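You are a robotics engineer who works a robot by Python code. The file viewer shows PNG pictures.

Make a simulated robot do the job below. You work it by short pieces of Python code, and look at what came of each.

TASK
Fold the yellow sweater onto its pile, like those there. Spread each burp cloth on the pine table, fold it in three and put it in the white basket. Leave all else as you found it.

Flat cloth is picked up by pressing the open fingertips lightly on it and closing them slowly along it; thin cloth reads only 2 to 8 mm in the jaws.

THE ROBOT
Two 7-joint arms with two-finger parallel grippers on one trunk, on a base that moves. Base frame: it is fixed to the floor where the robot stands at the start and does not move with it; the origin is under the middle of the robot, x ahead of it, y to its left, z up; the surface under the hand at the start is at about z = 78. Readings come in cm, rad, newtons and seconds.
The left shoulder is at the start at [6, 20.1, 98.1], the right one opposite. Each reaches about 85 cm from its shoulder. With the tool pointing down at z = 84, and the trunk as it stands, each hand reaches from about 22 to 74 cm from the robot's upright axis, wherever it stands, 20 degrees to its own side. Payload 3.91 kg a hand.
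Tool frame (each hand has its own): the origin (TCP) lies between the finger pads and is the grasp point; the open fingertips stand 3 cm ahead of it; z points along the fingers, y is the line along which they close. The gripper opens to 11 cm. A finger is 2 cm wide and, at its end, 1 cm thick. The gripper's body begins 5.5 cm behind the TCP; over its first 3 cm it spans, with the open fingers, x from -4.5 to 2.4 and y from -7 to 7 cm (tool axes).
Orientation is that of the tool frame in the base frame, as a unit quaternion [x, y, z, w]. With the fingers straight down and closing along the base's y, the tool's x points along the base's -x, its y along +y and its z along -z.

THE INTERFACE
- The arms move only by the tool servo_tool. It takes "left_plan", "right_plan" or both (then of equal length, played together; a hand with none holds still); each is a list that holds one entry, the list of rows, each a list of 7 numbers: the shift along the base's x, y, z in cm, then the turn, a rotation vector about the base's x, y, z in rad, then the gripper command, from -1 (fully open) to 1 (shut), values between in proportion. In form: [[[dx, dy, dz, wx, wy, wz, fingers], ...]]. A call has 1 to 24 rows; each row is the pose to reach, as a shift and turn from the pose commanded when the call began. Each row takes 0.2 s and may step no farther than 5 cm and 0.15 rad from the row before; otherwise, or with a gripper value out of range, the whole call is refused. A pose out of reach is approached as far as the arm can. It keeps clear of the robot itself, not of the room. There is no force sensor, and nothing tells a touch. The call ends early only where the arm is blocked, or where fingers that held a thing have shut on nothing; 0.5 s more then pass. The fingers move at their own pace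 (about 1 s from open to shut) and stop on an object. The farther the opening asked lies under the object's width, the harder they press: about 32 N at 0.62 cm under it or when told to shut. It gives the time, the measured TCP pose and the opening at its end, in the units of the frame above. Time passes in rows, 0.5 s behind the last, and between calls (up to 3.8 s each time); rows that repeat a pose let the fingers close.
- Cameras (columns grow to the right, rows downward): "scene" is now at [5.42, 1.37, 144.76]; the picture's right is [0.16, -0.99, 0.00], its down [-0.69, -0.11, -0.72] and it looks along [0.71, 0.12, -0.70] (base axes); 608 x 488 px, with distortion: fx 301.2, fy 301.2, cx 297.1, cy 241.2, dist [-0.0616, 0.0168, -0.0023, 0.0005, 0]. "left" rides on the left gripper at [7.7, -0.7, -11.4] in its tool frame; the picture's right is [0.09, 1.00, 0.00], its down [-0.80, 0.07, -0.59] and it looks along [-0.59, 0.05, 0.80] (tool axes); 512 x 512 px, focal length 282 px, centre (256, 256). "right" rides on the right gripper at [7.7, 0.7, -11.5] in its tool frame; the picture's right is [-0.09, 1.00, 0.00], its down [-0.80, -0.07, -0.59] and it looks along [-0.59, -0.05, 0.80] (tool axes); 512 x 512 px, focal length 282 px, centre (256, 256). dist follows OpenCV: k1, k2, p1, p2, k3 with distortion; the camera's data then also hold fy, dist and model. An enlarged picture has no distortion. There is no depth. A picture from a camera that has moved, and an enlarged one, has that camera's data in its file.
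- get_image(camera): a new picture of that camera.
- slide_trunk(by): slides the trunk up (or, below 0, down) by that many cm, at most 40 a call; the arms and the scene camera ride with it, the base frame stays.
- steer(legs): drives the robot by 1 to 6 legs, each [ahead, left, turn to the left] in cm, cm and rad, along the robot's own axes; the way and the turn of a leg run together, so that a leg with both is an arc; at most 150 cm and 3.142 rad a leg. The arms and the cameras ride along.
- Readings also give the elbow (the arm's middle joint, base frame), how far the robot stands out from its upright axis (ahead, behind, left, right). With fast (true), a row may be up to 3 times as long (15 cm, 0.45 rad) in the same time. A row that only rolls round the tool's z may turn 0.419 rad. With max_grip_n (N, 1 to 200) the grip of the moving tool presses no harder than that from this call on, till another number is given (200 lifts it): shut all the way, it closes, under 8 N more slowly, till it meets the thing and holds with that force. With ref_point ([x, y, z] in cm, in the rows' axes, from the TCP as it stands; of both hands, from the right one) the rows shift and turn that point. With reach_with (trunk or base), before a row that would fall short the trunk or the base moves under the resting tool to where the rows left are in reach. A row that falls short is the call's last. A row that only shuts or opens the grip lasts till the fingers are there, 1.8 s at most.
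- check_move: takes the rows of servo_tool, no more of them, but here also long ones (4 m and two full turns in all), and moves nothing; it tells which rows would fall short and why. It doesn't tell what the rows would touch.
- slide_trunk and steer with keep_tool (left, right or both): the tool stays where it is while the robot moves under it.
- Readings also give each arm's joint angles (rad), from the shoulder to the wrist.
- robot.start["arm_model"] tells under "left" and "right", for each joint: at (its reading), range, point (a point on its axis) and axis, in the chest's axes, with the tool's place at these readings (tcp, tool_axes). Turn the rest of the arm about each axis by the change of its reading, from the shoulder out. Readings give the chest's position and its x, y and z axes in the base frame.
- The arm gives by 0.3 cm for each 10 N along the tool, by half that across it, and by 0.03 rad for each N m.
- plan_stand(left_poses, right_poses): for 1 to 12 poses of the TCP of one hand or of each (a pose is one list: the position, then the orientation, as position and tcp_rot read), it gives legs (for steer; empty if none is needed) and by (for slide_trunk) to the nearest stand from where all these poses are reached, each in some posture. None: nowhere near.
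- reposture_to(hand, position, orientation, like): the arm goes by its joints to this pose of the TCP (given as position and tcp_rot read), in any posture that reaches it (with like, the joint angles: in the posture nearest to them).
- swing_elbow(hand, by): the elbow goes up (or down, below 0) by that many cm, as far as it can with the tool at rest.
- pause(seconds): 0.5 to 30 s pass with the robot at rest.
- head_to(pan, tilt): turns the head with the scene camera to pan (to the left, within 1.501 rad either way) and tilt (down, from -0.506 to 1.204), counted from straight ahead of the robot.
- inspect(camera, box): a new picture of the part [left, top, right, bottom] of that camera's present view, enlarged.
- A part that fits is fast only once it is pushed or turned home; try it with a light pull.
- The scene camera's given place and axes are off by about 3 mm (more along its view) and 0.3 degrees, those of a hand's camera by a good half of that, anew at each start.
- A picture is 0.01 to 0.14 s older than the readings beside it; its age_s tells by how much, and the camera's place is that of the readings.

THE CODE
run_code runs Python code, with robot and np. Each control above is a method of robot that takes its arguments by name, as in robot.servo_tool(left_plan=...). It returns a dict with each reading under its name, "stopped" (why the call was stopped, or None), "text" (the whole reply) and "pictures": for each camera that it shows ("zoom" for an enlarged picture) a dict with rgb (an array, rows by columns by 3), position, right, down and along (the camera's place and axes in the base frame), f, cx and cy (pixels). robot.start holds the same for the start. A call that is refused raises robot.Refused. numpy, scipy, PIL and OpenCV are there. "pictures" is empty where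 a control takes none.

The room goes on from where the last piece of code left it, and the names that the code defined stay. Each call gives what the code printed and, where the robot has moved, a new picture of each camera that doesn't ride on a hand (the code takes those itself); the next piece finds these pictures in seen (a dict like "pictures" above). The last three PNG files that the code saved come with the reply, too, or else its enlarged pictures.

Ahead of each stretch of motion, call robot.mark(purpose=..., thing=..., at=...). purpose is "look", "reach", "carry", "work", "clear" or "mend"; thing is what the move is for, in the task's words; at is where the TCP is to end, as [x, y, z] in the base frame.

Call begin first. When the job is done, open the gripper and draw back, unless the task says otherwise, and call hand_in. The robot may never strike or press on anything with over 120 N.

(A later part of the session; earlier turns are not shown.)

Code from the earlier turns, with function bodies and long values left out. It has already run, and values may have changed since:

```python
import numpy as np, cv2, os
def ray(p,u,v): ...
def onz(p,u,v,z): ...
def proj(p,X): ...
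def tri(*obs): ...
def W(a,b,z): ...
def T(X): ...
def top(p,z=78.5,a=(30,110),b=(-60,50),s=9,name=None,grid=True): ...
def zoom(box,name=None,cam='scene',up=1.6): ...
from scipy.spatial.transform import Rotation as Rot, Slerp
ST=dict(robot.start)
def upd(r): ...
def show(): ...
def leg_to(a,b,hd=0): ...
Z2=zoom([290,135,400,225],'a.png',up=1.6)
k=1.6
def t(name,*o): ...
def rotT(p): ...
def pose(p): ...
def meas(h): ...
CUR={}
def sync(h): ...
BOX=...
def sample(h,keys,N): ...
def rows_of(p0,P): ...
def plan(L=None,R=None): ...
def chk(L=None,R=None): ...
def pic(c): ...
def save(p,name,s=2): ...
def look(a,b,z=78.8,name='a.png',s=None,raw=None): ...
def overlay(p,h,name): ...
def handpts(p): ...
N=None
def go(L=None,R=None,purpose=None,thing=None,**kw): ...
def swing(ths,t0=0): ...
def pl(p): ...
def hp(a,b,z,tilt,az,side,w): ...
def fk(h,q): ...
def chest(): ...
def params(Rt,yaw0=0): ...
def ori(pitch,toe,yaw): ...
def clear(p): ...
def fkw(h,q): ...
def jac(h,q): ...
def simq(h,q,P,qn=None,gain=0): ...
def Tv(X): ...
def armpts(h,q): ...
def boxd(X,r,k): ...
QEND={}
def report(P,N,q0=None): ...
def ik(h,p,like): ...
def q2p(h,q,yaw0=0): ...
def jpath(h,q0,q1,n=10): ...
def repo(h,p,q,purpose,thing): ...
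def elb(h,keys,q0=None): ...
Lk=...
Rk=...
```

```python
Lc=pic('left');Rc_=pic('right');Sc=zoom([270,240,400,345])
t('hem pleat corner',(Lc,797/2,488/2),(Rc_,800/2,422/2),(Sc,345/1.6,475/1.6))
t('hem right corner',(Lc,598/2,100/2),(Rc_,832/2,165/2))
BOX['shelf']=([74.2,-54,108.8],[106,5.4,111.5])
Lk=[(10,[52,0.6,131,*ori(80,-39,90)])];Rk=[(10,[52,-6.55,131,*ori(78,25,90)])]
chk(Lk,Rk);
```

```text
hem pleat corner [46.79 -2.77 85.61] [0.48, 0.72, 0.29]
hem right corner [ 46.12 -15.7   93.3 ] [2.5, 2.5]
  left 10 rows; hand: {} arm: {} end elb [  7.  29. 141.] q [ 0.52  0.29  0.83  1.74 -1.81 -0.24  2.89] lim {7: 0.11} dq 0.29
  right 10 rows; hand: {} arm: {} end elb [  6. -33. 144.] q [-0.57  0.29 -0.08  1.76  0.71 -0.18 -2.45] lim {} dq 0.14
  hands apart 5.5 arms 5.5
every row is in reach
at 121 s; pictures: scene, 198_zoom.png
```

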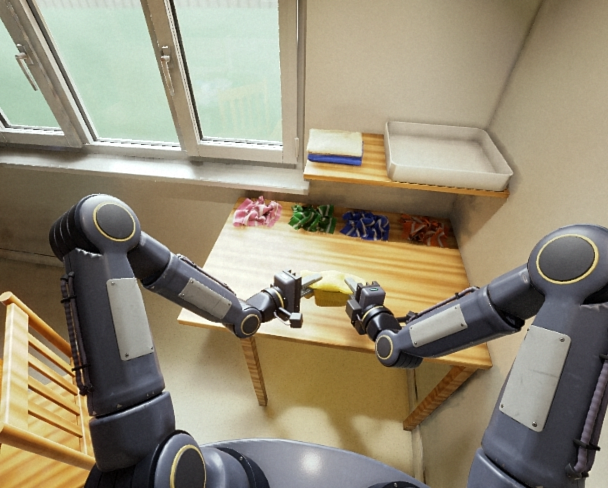

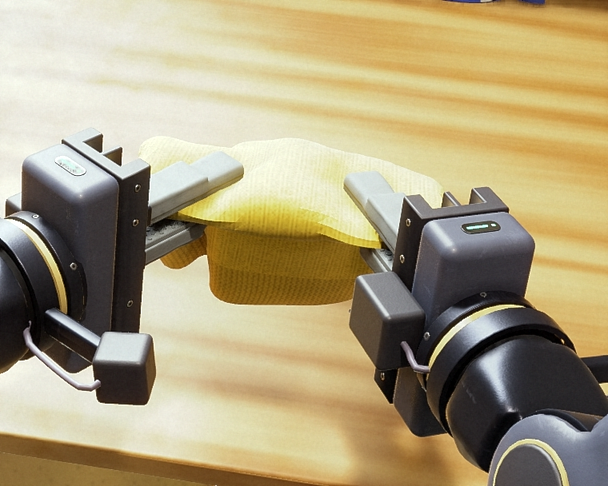

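```python
import copy
def simseq(steps):
    """steps: ('go',L,R) or ('base',da,db,dz)"""
    global ST
    sST=copy.deepcopy({k:v for k,v in ST.items() if k!='arm_model'}); sC={h:CUR[h].copy() for h in CUR}
    try:
        for s in steps:
            if s[0]=='base':
                ST['chest position']=(np.array(ST['chest position'])+W(*s[1:4])).tolist()
                for h in CUR: CUR[h][:3]+=s[1:4]
                print('base',s[1:])
            else:
                P,n_=plan(s[1],s[2]); b=report(P,n_); print('   ->','BAD' if b else 'ok')
                for h in P:
                    CUR[h]=P[h][-1].copy(); ST[h+'_joint angles']=QEND[h].tolist()
                    e=np.linalg.norm(q2p(h,QEND[h])[:3]-CUR[h][:3])
                    if e>0.3: print('   unreached',h,e)
    finally:
        ST.update(sST); CUR.update(sC)
def two(path,bl,br,tl,tr):
    return ([(t_,[a,bl,z,*ori(p,tl,90)]) for t_,a,z,p in path],[(t_,[a,br,z,*ori(p-2,tr,90)]) for t_,a,z,p in path])
for p1,a1 in((80,52),(88,48),(95,46)):
    print('=====',p1,a1)
    simseq([('go',*two([(10,a1,130.5,p1)],0.8,-6.35,-39,25)),('base',22.6,0,0),('go',*two([(8,97,130.5,88)],0.8,-6.35,-39,25)),('go',*two([(3,96.5,128,85),(7,91,122,72),(12,84.5,118.2,60)],0.8,-6.35,-39,25))])
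```

```text
===== 80 52
  left 10 rows; hand: {} arm: {} end elb [  7.  29. 141.] q [ 0.53  0.3   0.82  1.75 -1.77 -0.25  2.84] lim {} dq 0.27
  right 10 rows; hand: {} arm: {} end elb [  7. -33. 144.] q [-0.54  0.29 -0.05  1.77  0.68 -0.2  -2.43] lim {} dq 0.13
  hands apart 5.5 arms 5.5
   -> ok
base (22.6, 0, 0)
  left 8 rows; hand: {} arm: {} end elb [ 48.  21. 131.] q [ 0.04  0.94  0.33  0.71 -2.27 -0.5   3.25] lim {7: -0.25} dq 0.16
  right 8 rows; hand: {} arm: {} end elb [ 47. -29. 133.] q [-0.21  0.91  0.22  0.85  0.31  0.03 -2.36] lim {} dq 0.14
  hands apart 5.5 arms 5.5
   -> ok
  left 12 rows; hand: {'pile': 2.0} arm: {} end elb [ 40.  24. 138.] q [ 0.05  0.62  0.18  1.38 -2.28 -0.45  3.54] lim {7: -0.54} dq 0.1
  right 12 rows; hand: {'bskF': 3.6, 'bskL': 3.6, 'pile': 2.1} arm: {} end elb [ 39. -27. 141.] q [-0.49  0.66 -0.25  1.4   0.48  0.18 -2.05] lim {} dq 0.08
  hands apart 5.5 arms 5.5
   -> ok
===== 88 48
  left 10 rows; hand: {} arm: {} end elb [  3.  27. 143.] q [ 0.45  0.16  0.65  1.94 -1.18 -0.45  2.24] lim {} dq 0.13
  right 10 rows; hand: {} arm: {} end elb [  6. -36. 144.] q [-0.33  0.23  0.23  1.96  0.42 -0.45 -2.26] lim {} dq 0.09
  hands apart 5.5 arms 5.5
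   -> ok
base (22.6, 0, 0)
  left 8 rows; hand: {} arm: {} end elb [ 48.  20. 131.] q [ 0.    0.93  0.23  0.71 -2.15 -0.53  3.21] lim {7: -0.21} dq 0.23
  right 8 rows; hand: {} arm: {} end elb [ 47. -29. 133.] q [-0.2   0.91  0.23  0.85  0.17  0.03 -2.22] lim {} dq 0.17
  hands apart 5.5 arms 5.5
   -> ok
  left 12 rows; hand: {'pile': 2.0} arm: {} end elb [ 40.  23. 138.] q [-0.01  0.61  0.09  1.38 -2.19 -0.48  3.49] lim {7: -0.48} dq 0.1
  right 12 rows; hand: {'bskF': 3.6, 'bskL': 3.6, 'pile': 2.1} arm: {} end elb [ 39. -28. 140.] q [-0.46  0.66 -0.2   1.4   0.35  0.17 -1.93] lim {} dq 0.08
  hands apart 5.5 arms 5.5
   -> ok
===== 95 46
  left 10 rows; hand: {} arm: {} end elb [  2.  26. 143.] q [ 0.4   0.13  0.56  2.04 -0.99 -0.61  1.98] lim {} dq 0.1
  right 10 rows; hand: {} arm: {} end elb [  6. -36. 144.] q [-0.27  0.22  0.31  2.07  0.26 -0.64 -2.17] lim {} dq 0.09
  hands apart 5.5 arms 5.5
   -> ok
base (22.6, 0, 0)
  left 8 rows; hand: {} arm: {} end elb [ 48.  20. 131.] q [-0.01  0.93  0.2   0.71 -2.13 -0.54  3.2 ] lim {7: -0.2} dq 0.29
  right 8 rows; hand: {} arm: {} end elb [ 47. -29. 133.] q [-0.2   0.92  0.24  0.85  0.08  0.03 -2.14] lim {} dq 0.19
  hands apart 5.5 arms 5.5
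   -> ok
  left 12 rows; hand: {'pile': 2.0} arm: {} end elb [ 40.  22. 138.] q [-0.02  0.61  0.06  1.38 -2.16 -0.48  3.47] lim {7: -0.47} dq 0.1
  right 12 rows; hand: {'bskF': 3.6, 'bskL': 3.6, 'pile': 2.1} arm: {} end elb [ 40. -28. 140.] q [-0.44  0.65 -0.17  1.4   0.26  0.17 -1.86] lim {} dq 0.08
  hands apart 5.5 arms 5.5
   -> ok
at 121 s; pictures: none, as the robot has not moved
```

```python
def selfmotion(h,p,q0,off=(0,0,0),n=9,step=0.25):
    sv=ST['chest position']; ST['chest position']=(np.array(sv)+W(*off)).tolist()
    q0=simq(h,q0,[p]*6)[-1]
    for sg in(1,-1):
        q=q0.copy(); prev=None
        for i in range(n):
            nv=np.linalg.svd(jac(h,q)[2])[2][-1]
            nv=nv*np.sign(nv[2])*sg if prev is None else nv*np.sign(nv@prev); prev=nv
            q=simq(h,q+step*nv,[p])[-1]; print(sg,q,armpts(h,q)[0][2].round(0))
    ST['chest position']=sv
selfmotion('left',np.array([84.5,0.8,118.2,*ori(60,-39,90),0]),[0.05,0.62,0.18,1.38,-2.28,-0.45,3.54],(22.6,0,0),n=7,step=0.4)
```

```text
1 [ 0.18  0.64  0.4   1.38 -2.53 -0.39  3.7 ] [ 41.  26. 136.]
1 [ 0.29  0.67  0.58  1.38 -2.8  -0.35  3.9 ] [ 41.  28. 135.]
1 [ 0.37  0.72  0.73  1.38 -3.08 -0.33  4.11] [ 41.  30. 133.]
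1 [ 0.44  0.76  0.87  1.38 -3.37 -0.34  4.33] [ 42.  31. 132.]
1 [ 0.5   0.82  1.01  1.38 -3.66 -0.37  4.54] [ 43.  32. 130.]
1 [ 0.56  0.9   1.16  1.38 -3.95 -0.43  4.74] [ 43.  34. 127.]
1 [ 0.6   1.01  1.33  1.38 -4.23 -0.53  4.89] [ 44.  35. 123.]
-1 [-0.11  0.61 -0.07  1.38 -2.06 -0.53  3.42] [ 40.  21. 139.]
-1 [-0.28  0.63 -0.34  1.38 -1.87 -0.63  3.34] [ 40.  17. 140.]
-1 [-0.45  0.69 -0.62  1.38 -1.69 -0.75  3.3 ] [ 40.  14. 140.]
-1 [-0.59  0.78 -0.9   1.38 -1.52 -0.9   3.29] [ 41.   9. 139.]
-1 [-0.69  0.91 -1.17  1.38 -1.35 -1.06  3.32] [ 41.   4. 137.]
-1 [-0.75  1.07 -1.42  1.38 -1.17 -1.23  3.38] [ 43.  -0. 134.]
-1 [-0.76  1.24 -1.65  1.38 -0.98 -1.4   3.47] [ 44.  -4. 130.]
at 121 s; pictures: none, as the robot has not moved
```

```python
def pair(path,half=3.575,tl=-39,tr=25):
    Lk=[];Rk=[]
    for t_,a,b,z,p,psi in path:
        Rz=Rot.from_rotvec([0,0,np.radians(psi)]); d=Rz.apply([0,half,0])
        Lk.append((t_,[a+d[0],b+d[1],z,*params(Rz*rotT([0,0,0,*ori(p,tl,90)]),90)])); Rk.append((t_,[a-d[0],b-d[1],z,*params(Rz*rotT([0,0,0,*ori(p-2,tr,90)]),90)]))
    return Lk,Rk
for a1,b1,p1,psi in((54,-9,72,10),(54,-9,72,16),(56,-12,70,8),(56,-14,70,0)):
    print('=====',a1,b1,p1,psi)
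    simseq([('go',*pair([(11,a1,b1,130.5,p1,psi)])),('base',22.6,0,0),('go',*pair([(8,97,-2.8,130.5,84,0)])),('go',*pair([(3,96.5,-2.8,128,82,0),(7,91,-2.8,122,72,0),(12,84.5,-2.8,118.2,60,0)]))])
```

```text
===== 54 -9 72 10
  left 11 rows; hand: {} arm: {} end elb [  8.  21. 144.] q [-0.32  0.29  0.1   1.68 -0.06  0.    1.47] lim {} dq 0.11
  right 11 rows; hand: {} arm: {'wallR': 2.7} end elb [ 11. -43. 139.] q [ 0.43  0.4   0.92  1.57 -0.43  0.27 -1.63] lim {} dq 0.16
  hands apart 5.4 arms 5.4
   -> ok
base (22.6, 0, 0)
  left 8 rows; hand: {} arm: {} end elb [ 50.  25. 125.] q [ 0.21  1.08  1.08  0.66 -0.34  0.49  0.78] lim {} dq 0.19
  right 8 rows; hand: {} arm: {'wallR': 3.7} end elb [ 48. -30. 133.] q [-0.16  0.93  0.38  0.8  -0.67  0.16 -1.46] lim {} dq 0.12
  hands apart 5.4 arms 5.4
   -> ok
  left 12 rows; hand: {'pile': 2.0} arm: {} end elb [ 42.  31. 132.] q [ 0.44  0.76  0.87  1.38 -0.23  0.34  1.19] lim {} dq 0.11
  right 12 rows; hand: {'bskF': 3.6, 'bskL': 3.6, 'pile': 2.1} arm: {} end elb [ 41. -31. 139.] q [-0.26  0.65  0.12  1.4  -0.54  0.19 -1.18] lim {} dq 0.09
  hands apart 5.5 arms 5.5
   -> ok
===== 54 -9 72 16
  left 11 rows; hand: {} arm: {} end elb [  6.  17. 145.] q [-0.79  0.31 -0.4   1.71  0.59 -0.06  0.98] lim {} dq 0.21
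  right 11 rows; hand: {} arm: {'wallR': -1.1} end elb [ 14. -47. 135.] q [ 0.6   0.59  1.25  1.5  -0.66  0.42 -1.6 ] lim {} dq 0.23
  hands apart 5.4 arms 5.4
   -> BAD
base (22.6, 0, 0)
  left 8 rows; hand: {} arm: {} end elb [ 49.  23. 128.] q [0.15 1.   0.77 0.66 0.12 0.48 0.57] lim {} dq 0.28
  right 8 rows; hand: {} arm: {'wallR': 0.1} end elb [ 48. -31. 132.] q [-0.11  0.95  0.53  0.8  -1.    0.2  -1.25] lim {} dq 0.12
  hands apart 5.4 arms 5.4
   -> BAD
  left 12 rows; hand: {'pile': 2.0} arm: {} end elb [ 41.  29. 134.] q [0.33 0.69 0.64 1.38 0.23 0.34 0.84] lim {} dq 0.11
  right 12 rows; hand: {'bskF': 3.6, 'bskL': 3.6, 'pile': 2.1} arm: {} end elb [ 42. -33. 138.] q [-0.15  0.66  0.29  1.4  -0.89  0.24 -0.91] lim {} dq 0.09
  hands apart 5.5 arms 5.5
   -> ok
===== 56 -12 70 8
  left 11 rows; hand: {} arm: {} end elb [ 10.  20. 143.] q [-0.34  0.39  0.11  1.55 -0.12  0.07  1.54] lim {} dq 0.11
  right 11 rows; hand: {} arm: {'wallR': 1.8} end elb [ 11. -44. 139.] q [ 0.48  0.44  0.96  1.49 -0.45  0.35 -1.63] lim {} dq 0.17
  hands apart 5.5 arms 5.5
   -> ok
base (22.6, 0, 0)
  left 8 rows; hand: {} arm: {} end elb [ 50.  25. 125.] q [ 0.2   1.07  1.05  0.66 -0.29  0.49  0.75] lim {} dq 0.17
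  right 8 rows; hand: {} arm: {'wallR': 2.7} end elb [ 48. -30. 132.] q [-0.15  0.93  0.41  0.8  -0.75  0.16 -1.41] lim {} dq 0.11
  hands apart 5.5 arms 5.5
   -> ok
  left 12 rows; hand: {'pile': 2.0} arm: {} end elb [ 42.  31. 132.] q [ 0.43  0.75  0.84  1.38 -0.17  0.34  1.15] lim {} dq 0.11
  right 12 rows; hand: {'bskF': 3.6, 'bskL': 3.6, 'pile': 2.1} arm: {} end elb [ 41. -32. 139.] q [-0.24  0.65  0.15  1.4  -0.61  0.19 -1.12] lim {} dq 0.09
  hands apart 5.5 arms 5.5
   -> ok
===== 56 -14 70 0
  left 11 rows; hand: {} arm: {} end elb [ 15.  24. 139.] q [ 0.07  0.52  0.69  1.47 -0.56  0.19  1.74] lim {} dq 0.12
  right 11 rows; hand: {} arm: {} end elb [  8. -39. 142.] q [ 0.14  0.28  0.45  1.57 -0.16  0.24 -1.71] lim {} dq 0.14
  hands apart 5.5 arms 5.5
   -> ok
base (22.6, 0, 0)
  left 8 rows; hand: {} arm: {} end elb [ 51.  25. 123.] q [ 0.24  1.13  1.28  0.66 -0.63  0.52  0.9 ] lim {} dq 0.13
  right 8 rows; hand: {} arm: {} end elb [ 47. -29. 133.] q [-0.2   0.92  0.26  0.8  -0.36  0.14 -1.68] lim {} dq 0.12
  hands apart 5.5 arms 5.5
   -> ok
  left 12 rows; hand: {'pile': 2.0} arm: {} end elb [ 43.  33. 129.] q [ 0.51  0.83  1.02  1.38 -0.55  0.37  1.42] lim {} dq 0.11
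  right 12 rows; hand: {'bskF': 3.6, 'bskL': 3.6, 'pile': 2.1} arm: {} end elb [ 40. -30. 140.] q [-0.34  0.65 -0.    1.4  -0.23  0.17 -1.44] lim {} dq 0.09
  hands apart 5.5 arms 5.5
   -> ok
at 121 s; pictures: none, as the robot has not moved
```

```python
k2=pair([(12,56,-13.5,130.5,70,0)]); chk(*k2); go(*k2,'carry','yellow sweater'); show()
robot.mark(purpose='carry',thing='yellow sweater',at=(pose(CUR['left'])[0]+W(22.6,0,0)).round(1).tolist())
def drive(a,b,**kw):
    r=upd(robot.steer(legs=[leg_to(a,b)],**kw)); sync('left'); sync('right'); show()
drive(15,-7); print(CUR)
save(pic('left'),'b.png'); save(pic('right'),'c.png');
```

```text
left 12 rows; hand: {} arm: {} end elb [ 15.  25. 139.] q [ 0.11  0.53  0.73  1.47 -0.59  0.2   1.75] lim {} dq 0.11
  right 12 rows; hand: {} arm: {} end elb [  8. -39. 142.] q [ 0.07  0.27  0.38  1.57 -0.13  0.23 -1.73] lim {} dq 0.13
  hands apart 5.5 arms 5.5
every row is in reach
  left 12 rows; hand: {} arm: {} end elb [ 15.  25. 139.] q [ 0.11  0.53  0.73  1.47 -0.59  0.2   1.75] lim {} dq 0.11
  right 12 rows; hand: {} arm: {} end elb [  8. -39. 142.] q [ 0.07  0.27  0.38  1.57 -0.13  0.23 -1.73] lim {} dq 0.13
  hands apart 5.5 arms 5.5
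  left at [ 56.02 -10.11 130.52  62.05  56.79 -48.87   0.98] err [ 0.02 -0.18  0.02 -0.1   0.29 -0.18] elb [ 15.  25. 139.]
  right at [ 56.07 -17.13 130.49 107.39  62.56  31.95   0.77] err [ 0.07 -0.06 -0.01  0.38 -0.11  0.43] elb [  8. -39. 142.]
left T [ 53.82  -8.22 131.3 ] w 0.98 elbow [ 14.77  24.71 139.2 ] q [0.089, 0.513, 0.705, 1.48, -0.564, 0.185, 1.737]
right T [ 53.55 -18.42 131.5 ] w 0.77 elbow [  7.56 -39.4  142.2 ] q [0.141, 0.276, 0.468, 1.569, -0.199, 0.236, -1.677]
robot [-7.57 -7.02] 0.002 out [65.0, 29.0, 40.0, 40.0] trunk [-56.5, 2.5] stopped None t 123.5
left T [ 76.86  -8.09 131.32] w 0.98 elbow [ 37.77  24.84 139.2 ] q [0.089, 0.513, 0.705, 1.48, -0.56, 0.192, 1.738]
right T [ 76.63 -18.33 131.52] w 0.77 elbow [ 30.75 -39.32 142.2 ] q [0.141, 0.278, 0.468, 1.567, -0.199, 0.239, -1.677]
robot [15.49 -6.68] 0.002 out [65.0, 29.0, 40.0, 40.0] trunk [-56.5, 2.5] stopped None t 126.3
{'left': array([ 79.06,  -9.97, 130.52,  62.27,  56.56, -48.62,   0.  ]), 'right': array([ 79.14, -17.04, 130.5 , 107.26,  62.57,  31.87,   0.  ])}
at 128 s; pictures: scene, b.png, c.png
```

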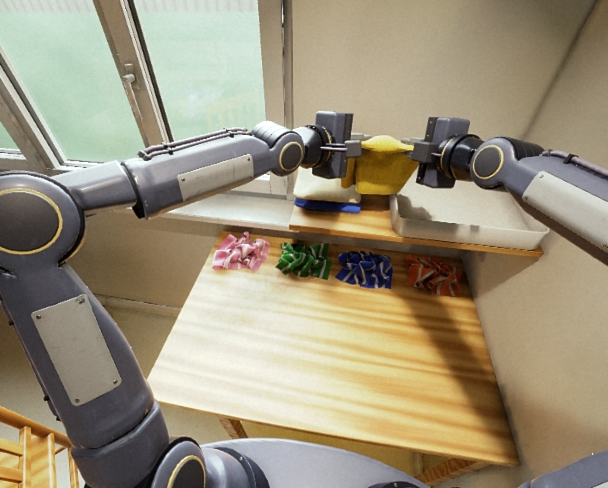

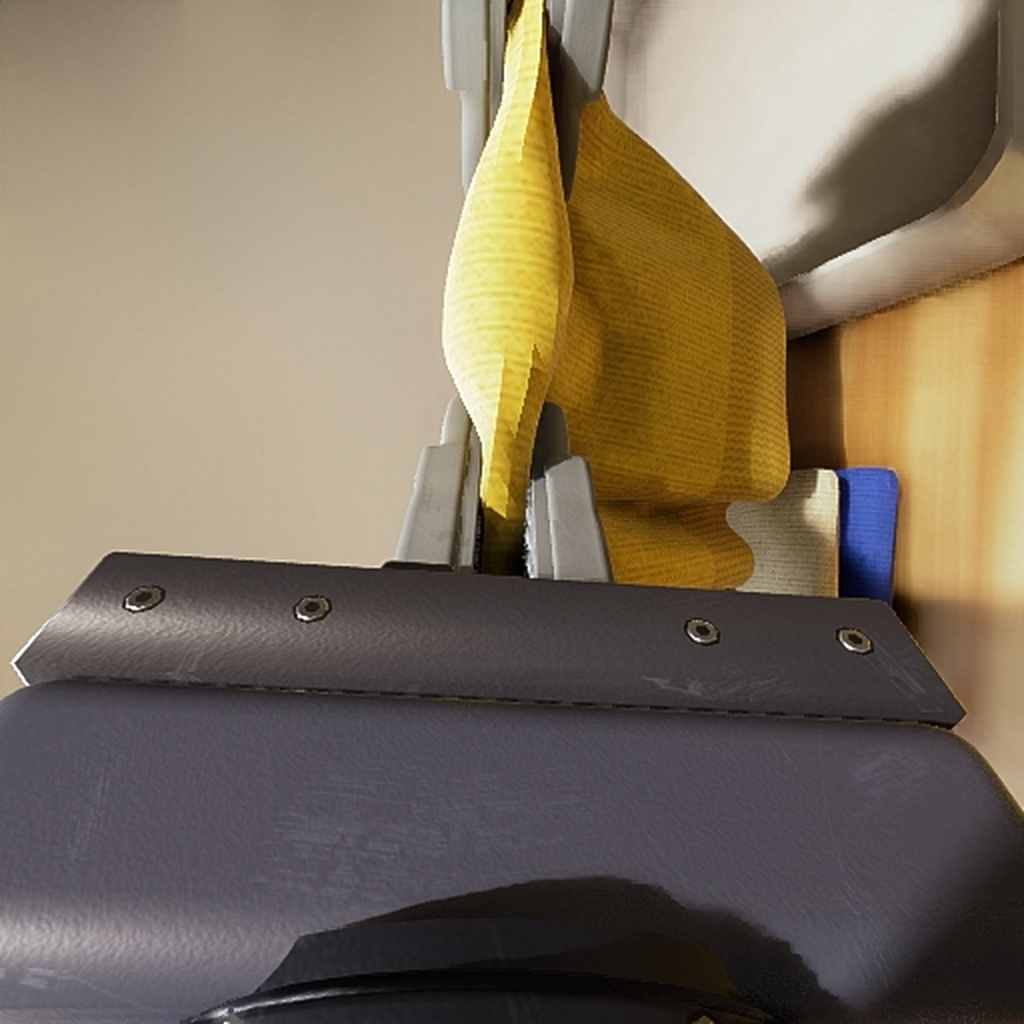

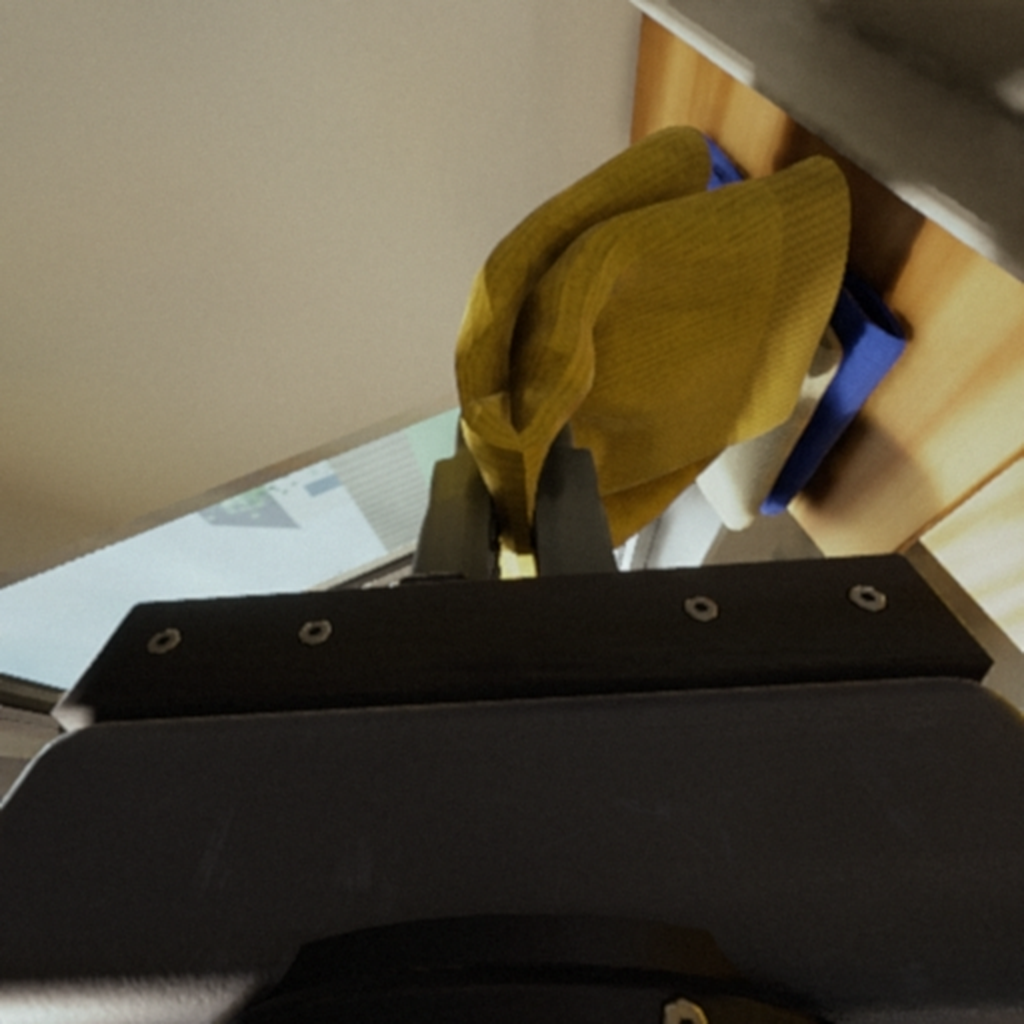

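```python
k2=pair([(7,97,-2.7,130.8,80,0),(9,98,-2.7,128.5,80,0),(12,94,-2.7,125.6,76,0),(16,89,-2.7,121.3,68,0),(20,85.3,-2.7,118.4,62,0)]); chk(*k2)
go(*k2,'carry','yellow sweater'); save(pic('left'),'b.png'); save(pic('right'),'c.png'); Za=look((72,106),(-22,16),117.5,name='a.png')
```

```text
left 20 rows; hand: {'pile': 2.2} arm: {} end elb [ 43.  33. 129.] q [ 0.51  0.84  1.02  1.38 -0.54  0.34  1.39] lim {} dq 0.16
  right 20 rows; hand: {'bskF': 3.6, 'bskL': 3.5, 'pile': 2.3} arm: {} end elb [ 41. -30. 140.] q [-0.33  0.65  0.01  1.41 -0.31  0.13 -1.38] lim {} dq 0.15
  hands apart 5.4 arms 5.4
every row is in reach
  left 20 rows; hand: {'pile': 2.2} arm: {} end elb [ 43.  33. 129.] q [ 0.51  0.84  1.02  1.38 -0.54  0.34  1.39] lim {} dq 0.16
  right 20 rows; hand: {'bskF': 3.6, 'bskL': 3.5, 'pile': 2.3} arm: {} end elb [ 41. -30. 140.] q [-0.33  0.65  0.01  1.41 -0.31  0.13 -1.38] lim {} dq 0.15
  hands apart 5.4 arms 5.4
  left at [ 85.31   0.99 118.39  65.82  50.74 -46.71   0.88] err [ 0.01  0.11 -0.01 -0.15  0.19 -0.34] elb [ 43.  33. 130.]
  right at [ 85.32  -6.16 118.4  104.61  55.56  30.01   0.77] err [0.02 0.12 0.   0.02 0.04 0.12] elb [ 41. -30. 140.]
at 136 s; pictures: scene, b.png, c.png, a.png
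```

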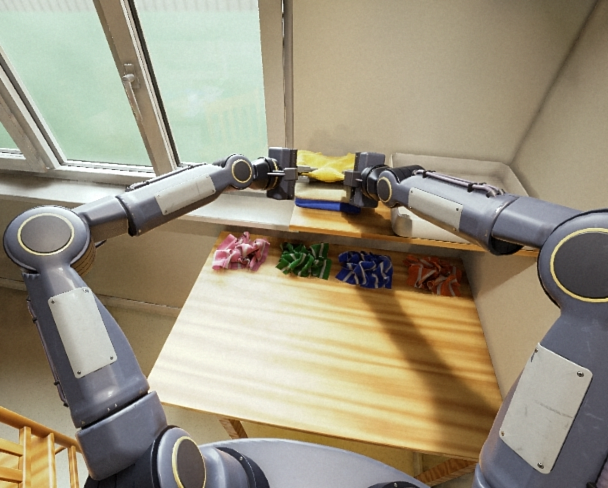

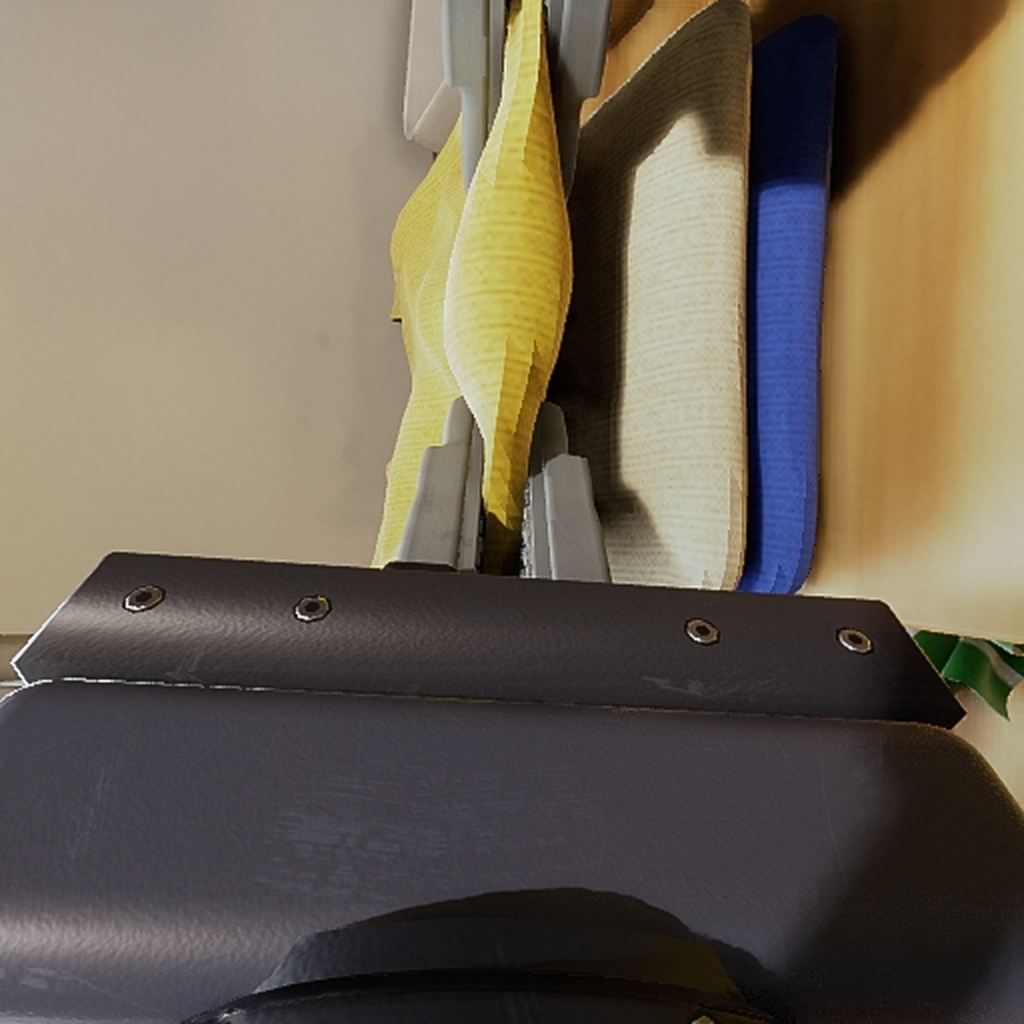

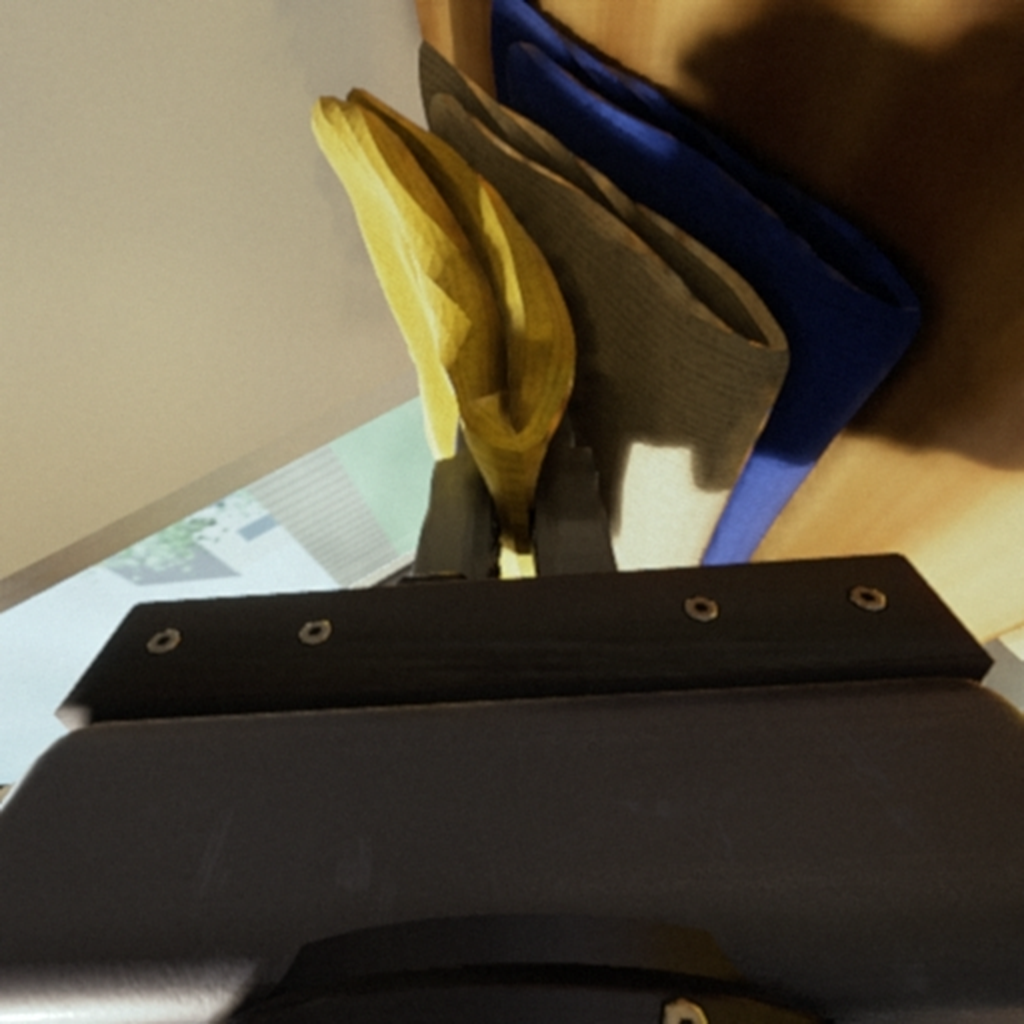

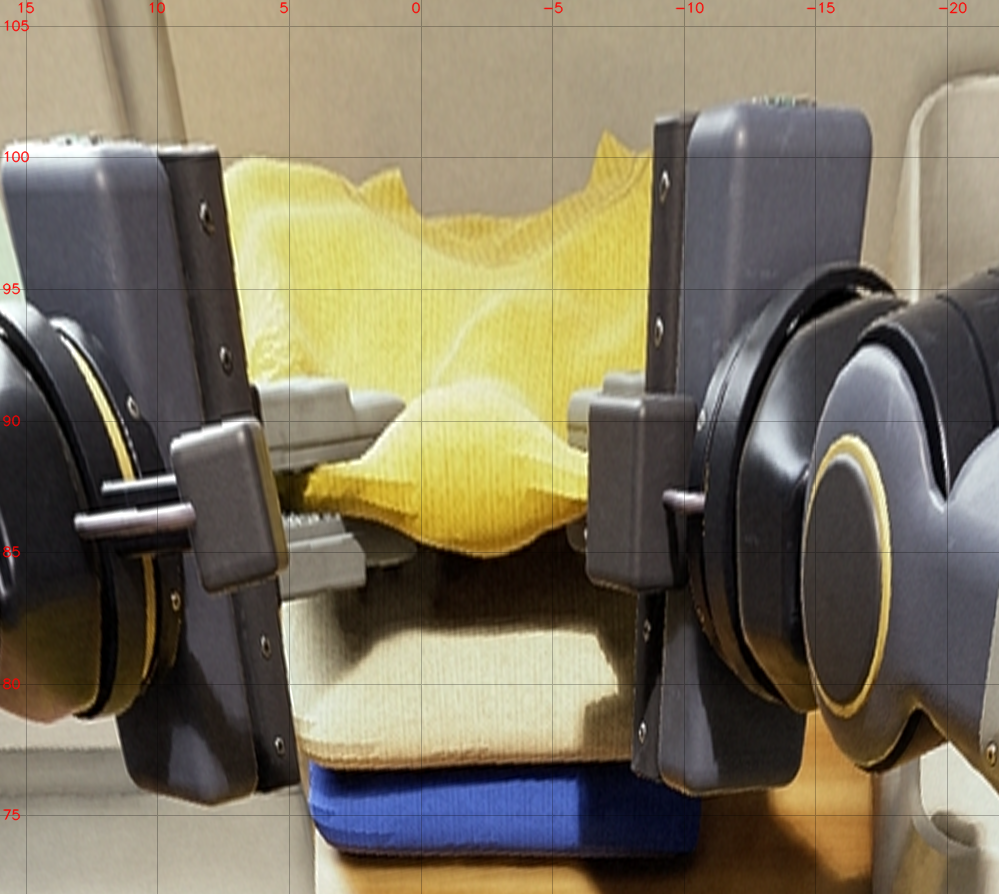

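```python
Lc=pic('left');Rc_=pic('right')
def tp(p,a,b,z): return tuple(proj(p,W(a,b,z)))
t('R collar tip',(Lc,393/2,320/2),(Za,*tp(Za,101,-7,117.5)))
t('cream FR',(Rc_,778/2,347/2),(Z2,676/k,465/k))
t('cream BR',(Rc_,421/2,42/2),(Z2,668/k,200/k))
t('yellow R shoulder',(Rc_,315/2,105/2),(Lc,398/2,215/2))
for z in(116.5,117,117.5): print(z,'hem corner',T(onz(Rc_,352/2,90/2,z)))
for z in(119.5,120,120.5): print(z,'nose corner',T(onz(Rc_,520/2,447/2,z)),'nose at L finger',T(onz(Lc,505/2,520/2,z)))
```

```text
R collar tip [100.9   -7.04 117.44] [0.11, 0.11]
cream FR [ 80.81 -10.93 115.08] [0.22, 0.22]
cream BR [ 97.56 -10.57 114.37] [0.47, 0.47]
yellow R shoulder [ 96.55 -10.33 118.52] [0.34, 0.34]
116.5 hem corner [ 97.93  -9.67 116.5 ]
117 hem corner [ 96.2  -10.44 117.  ]
117.5 hem corner [ 94.47 -11.21 117.5 ]
119.5 nose corner [ 82.71  -9.19 119.5 ] nose at L finger [ 83.67   3.73 119.5 ]
120 nose corner [ 81.73 -10.76 120.  ] nose at L finger [ 82.81   3.76 120.  ]
120.5 nose corner [ 80.75 -12.33 120.5 ] nose at L finger [ 81.95   3.79 120.5 ]
at 137 s; pictures: none, as the robot has not moved
```

```python
Lk=[(3,[83.8,0.8,117.6,N,N,N,0]),(5,[84.3,0.8,118.4,N,N,N,2.8]),(7,[84.7,0.8,119.2,N,N,N,4.6]),(13,[79,5.4,119.8,N,N,N,5]),(17,[71,11,122,*ori(58,-30,90),5])]
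Rk=[(3,[83.8,-6.35,117.6,N,N,N,0]),(5,[84.3,-6.35,118.4,N,N,N,2.8]),(7,[84.7,-6.35,119.2,N,N,N,4.6]),(13,[79,-9.2,119.8,N,N,N,5]),(17,[70,-16,122,*ori(56,20,90),5])]
chk(Lk,Rk); go(Lk,Rk,'clear','yellow sweater'); Za=look((72,106),(-22,16),117.5,name='a.png',raw='b.png'); save(pic('right'),'c.png')
```

```text
left 17 rows; hand: {'shelf': 3.6, 'pile': 0.9} arm: {} end elb [ 26.  35. 137.] q [ 1.23  0.38  1.47  1.84 -0.28  0.37  1.37] lim {} dq 0.13
  right 17 rows; hand: {'shelf': 3.3, 'bskF': 2.6, 'bskL': 2.7, 'pile': 1.1} arm: {} end elb [ 25. -37. 144.] q [-0.53  0.11 -0.22  1.91 -0.42  0.23 -1.23] lim {} dq 0.1
  hands apart 5.5 arms 5.5
every row is in reach
  left 17 rows; hand: {'shelf': 3.6, 'pile': 0.9} arm: {} end elb [ 26.  35. 137.] q [ 1.23  0.38  1.47  1.84 -0.28  0.37  1.37] lim {} dq 0.13
  right 17 rows; hand: {'shelf': 3.3, 'bskF': 2.6, 'bskL': 2.7, 'pile': 1.1} arm: {} end elb [ 25. -37. 144.] q [-0.53  0.11 -0.22  1.91 -0.42  0.23 -1.23] lim {} dq 0.1
  hands apart 5.5 arms 5.5
  left at [ 70.98  11.05 121.99  73.02  51.85 -35.22   4.87] err [-0.02  0.05 -0.01 -0.08  0.03  0.05] elb [ 25.  35. 137.]
  right at [ 69.97 -15.96 121.99 100.53  53.24  23.43   4.9 ] err [-0.03  0.04 -0.01 -0.18 -0.14 -0.01] elb [ 25. -37. 144.]
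at 141 s; pictures: scene, b.png, a.png, c.png
```

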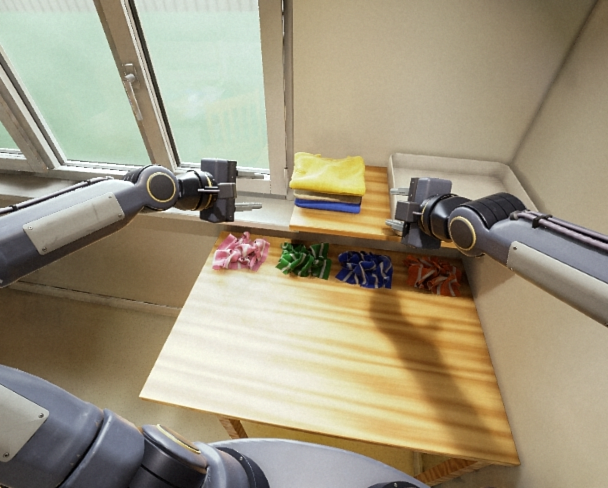

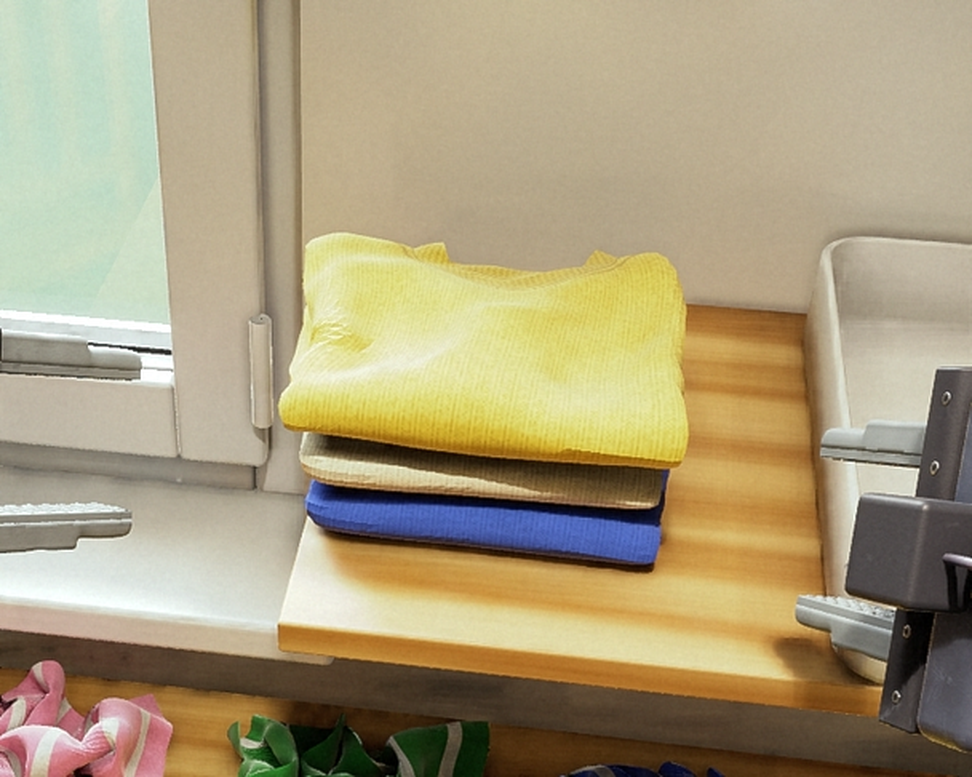

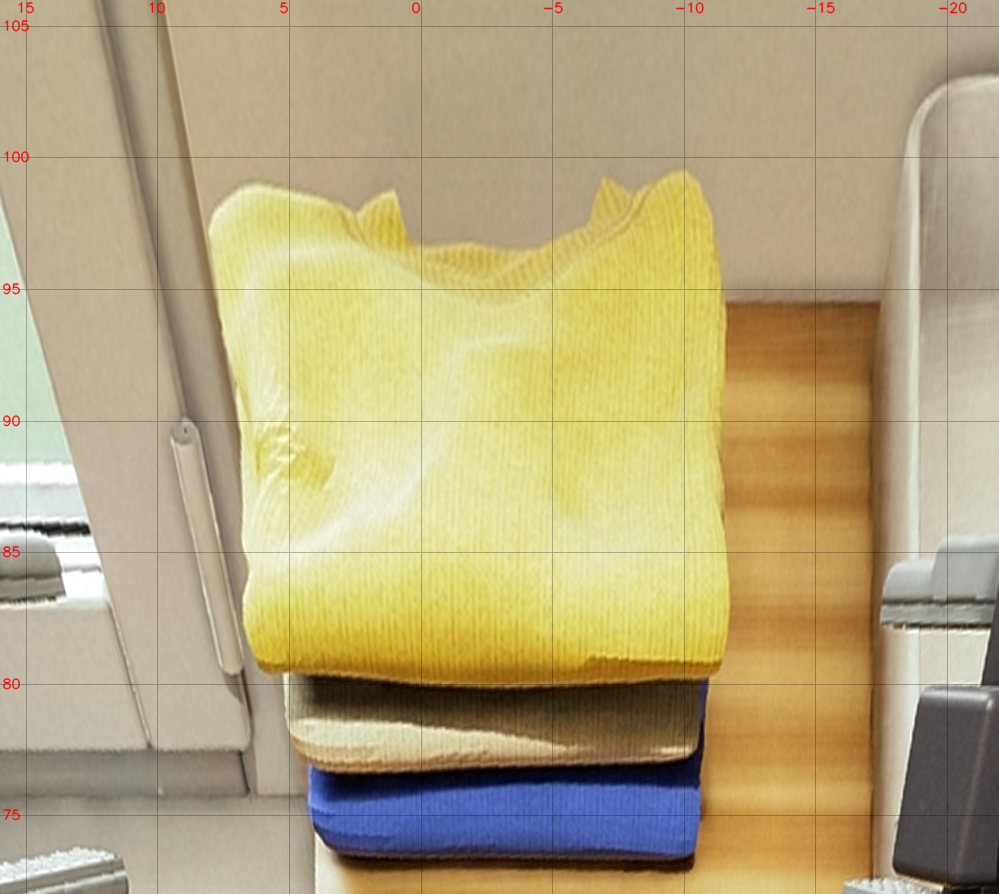

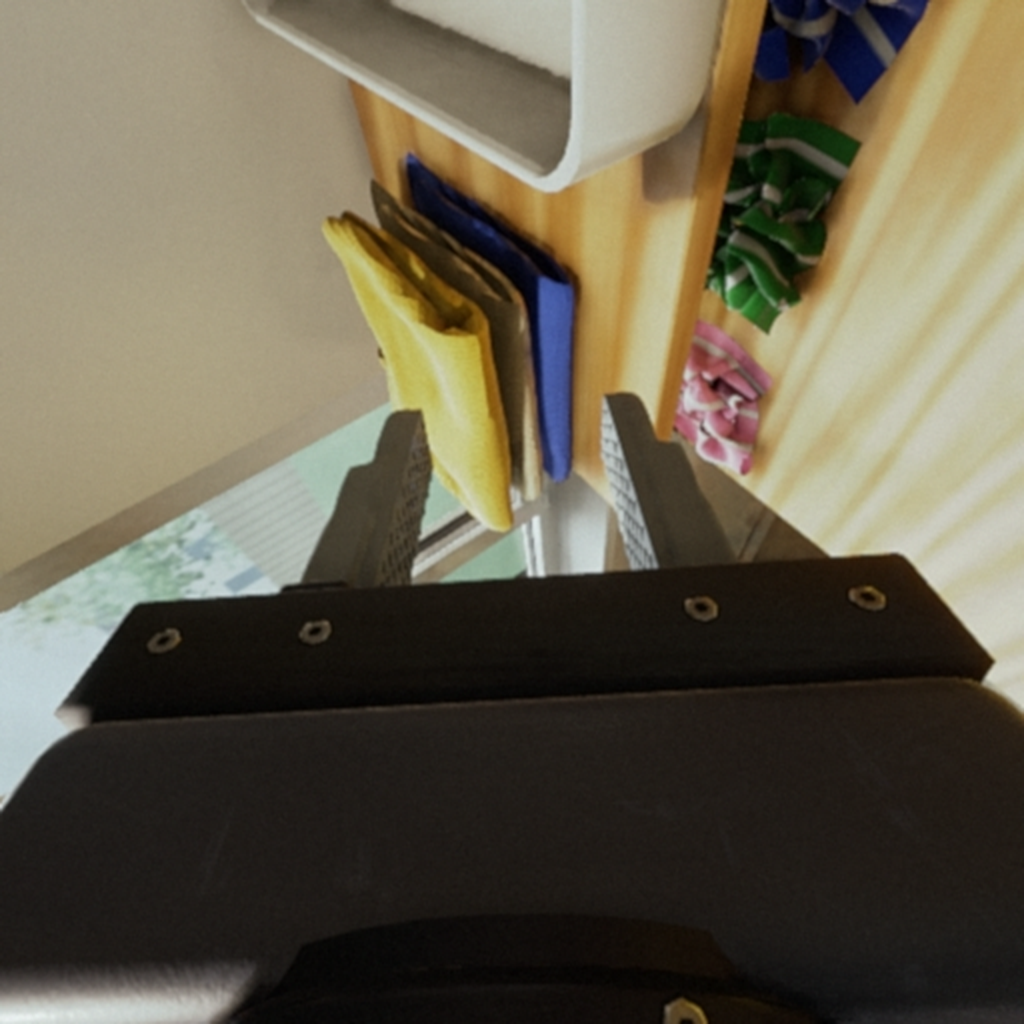

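```python
ZG=look((80,104),(-10,18),79,name='x.png',raw='a.png'); ZB=look((80,104),(-30,-4),79,name='y.png',raw='b.png'); look((78,104),(-54,38),78.3,name='c.png');
```

```text
at 141 s; pictures: b.png, y.png, c.png
```

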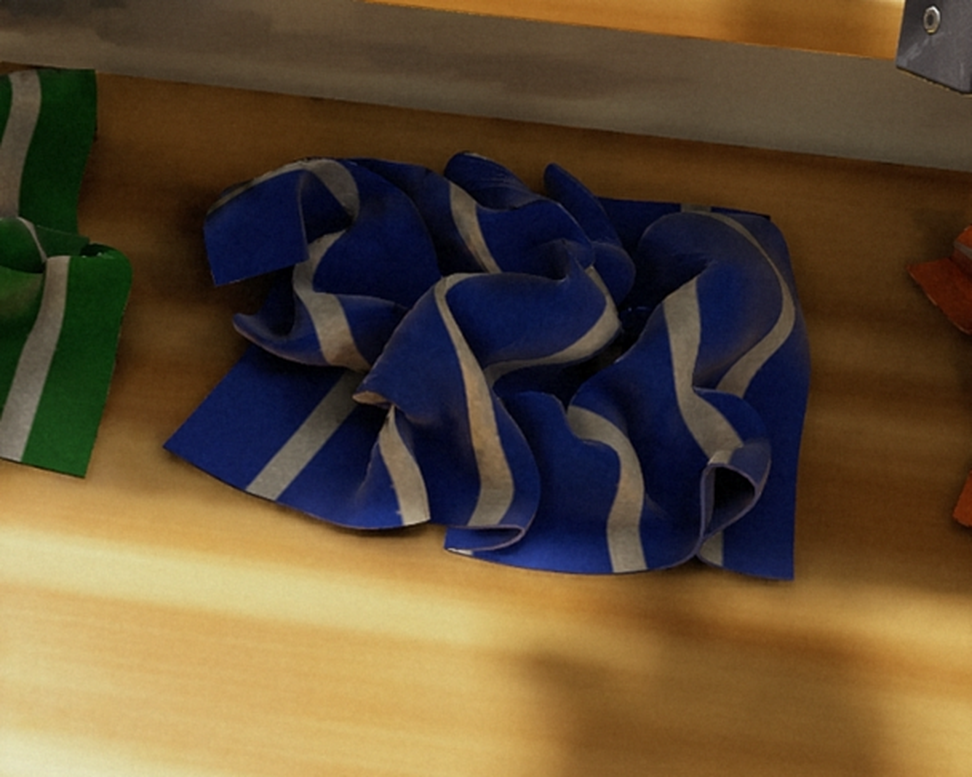

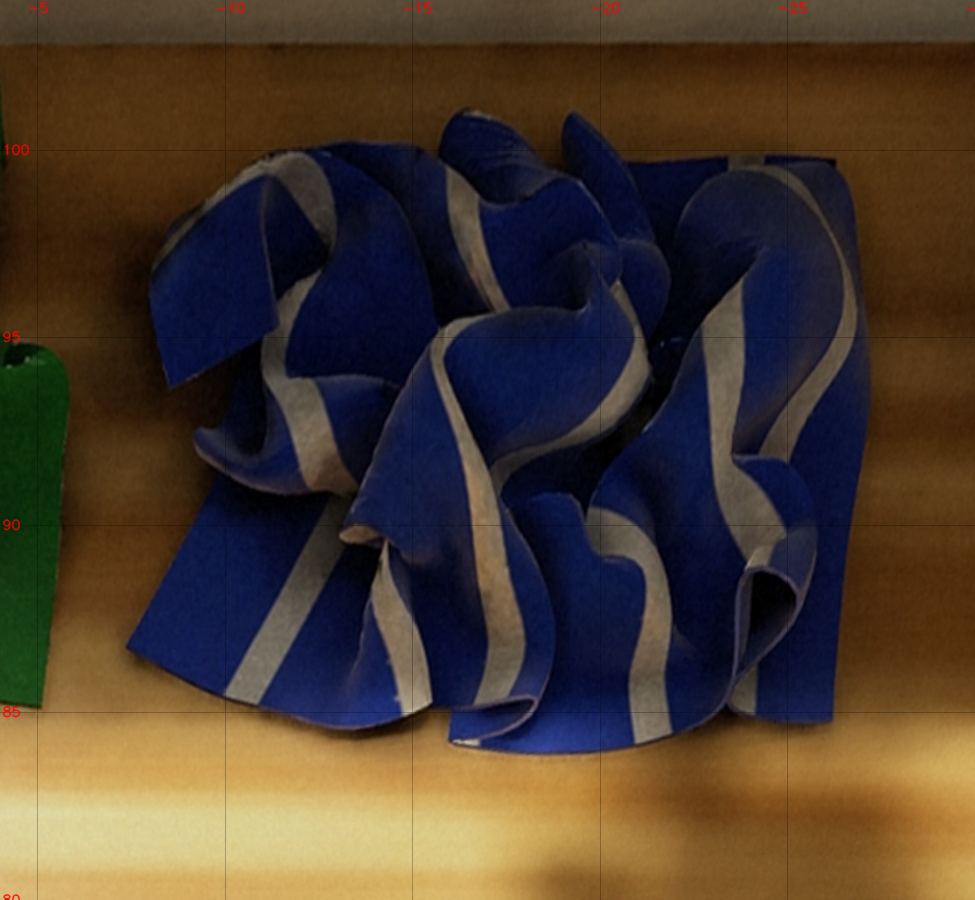

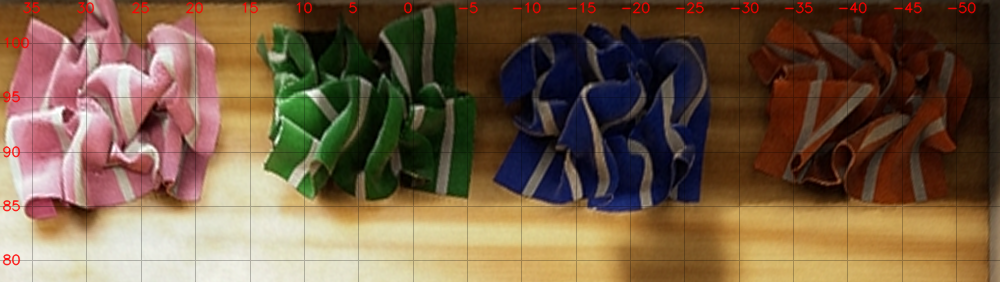

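```python
ZP=look((80,104),(14,39),79,name='x.png',raw='a.png'); ZR=look((80,104),(-53,-27),79,name='y.png',raw='b.png');
```

```text
at 141 s; pictures: x.png, b.png, y.png
```

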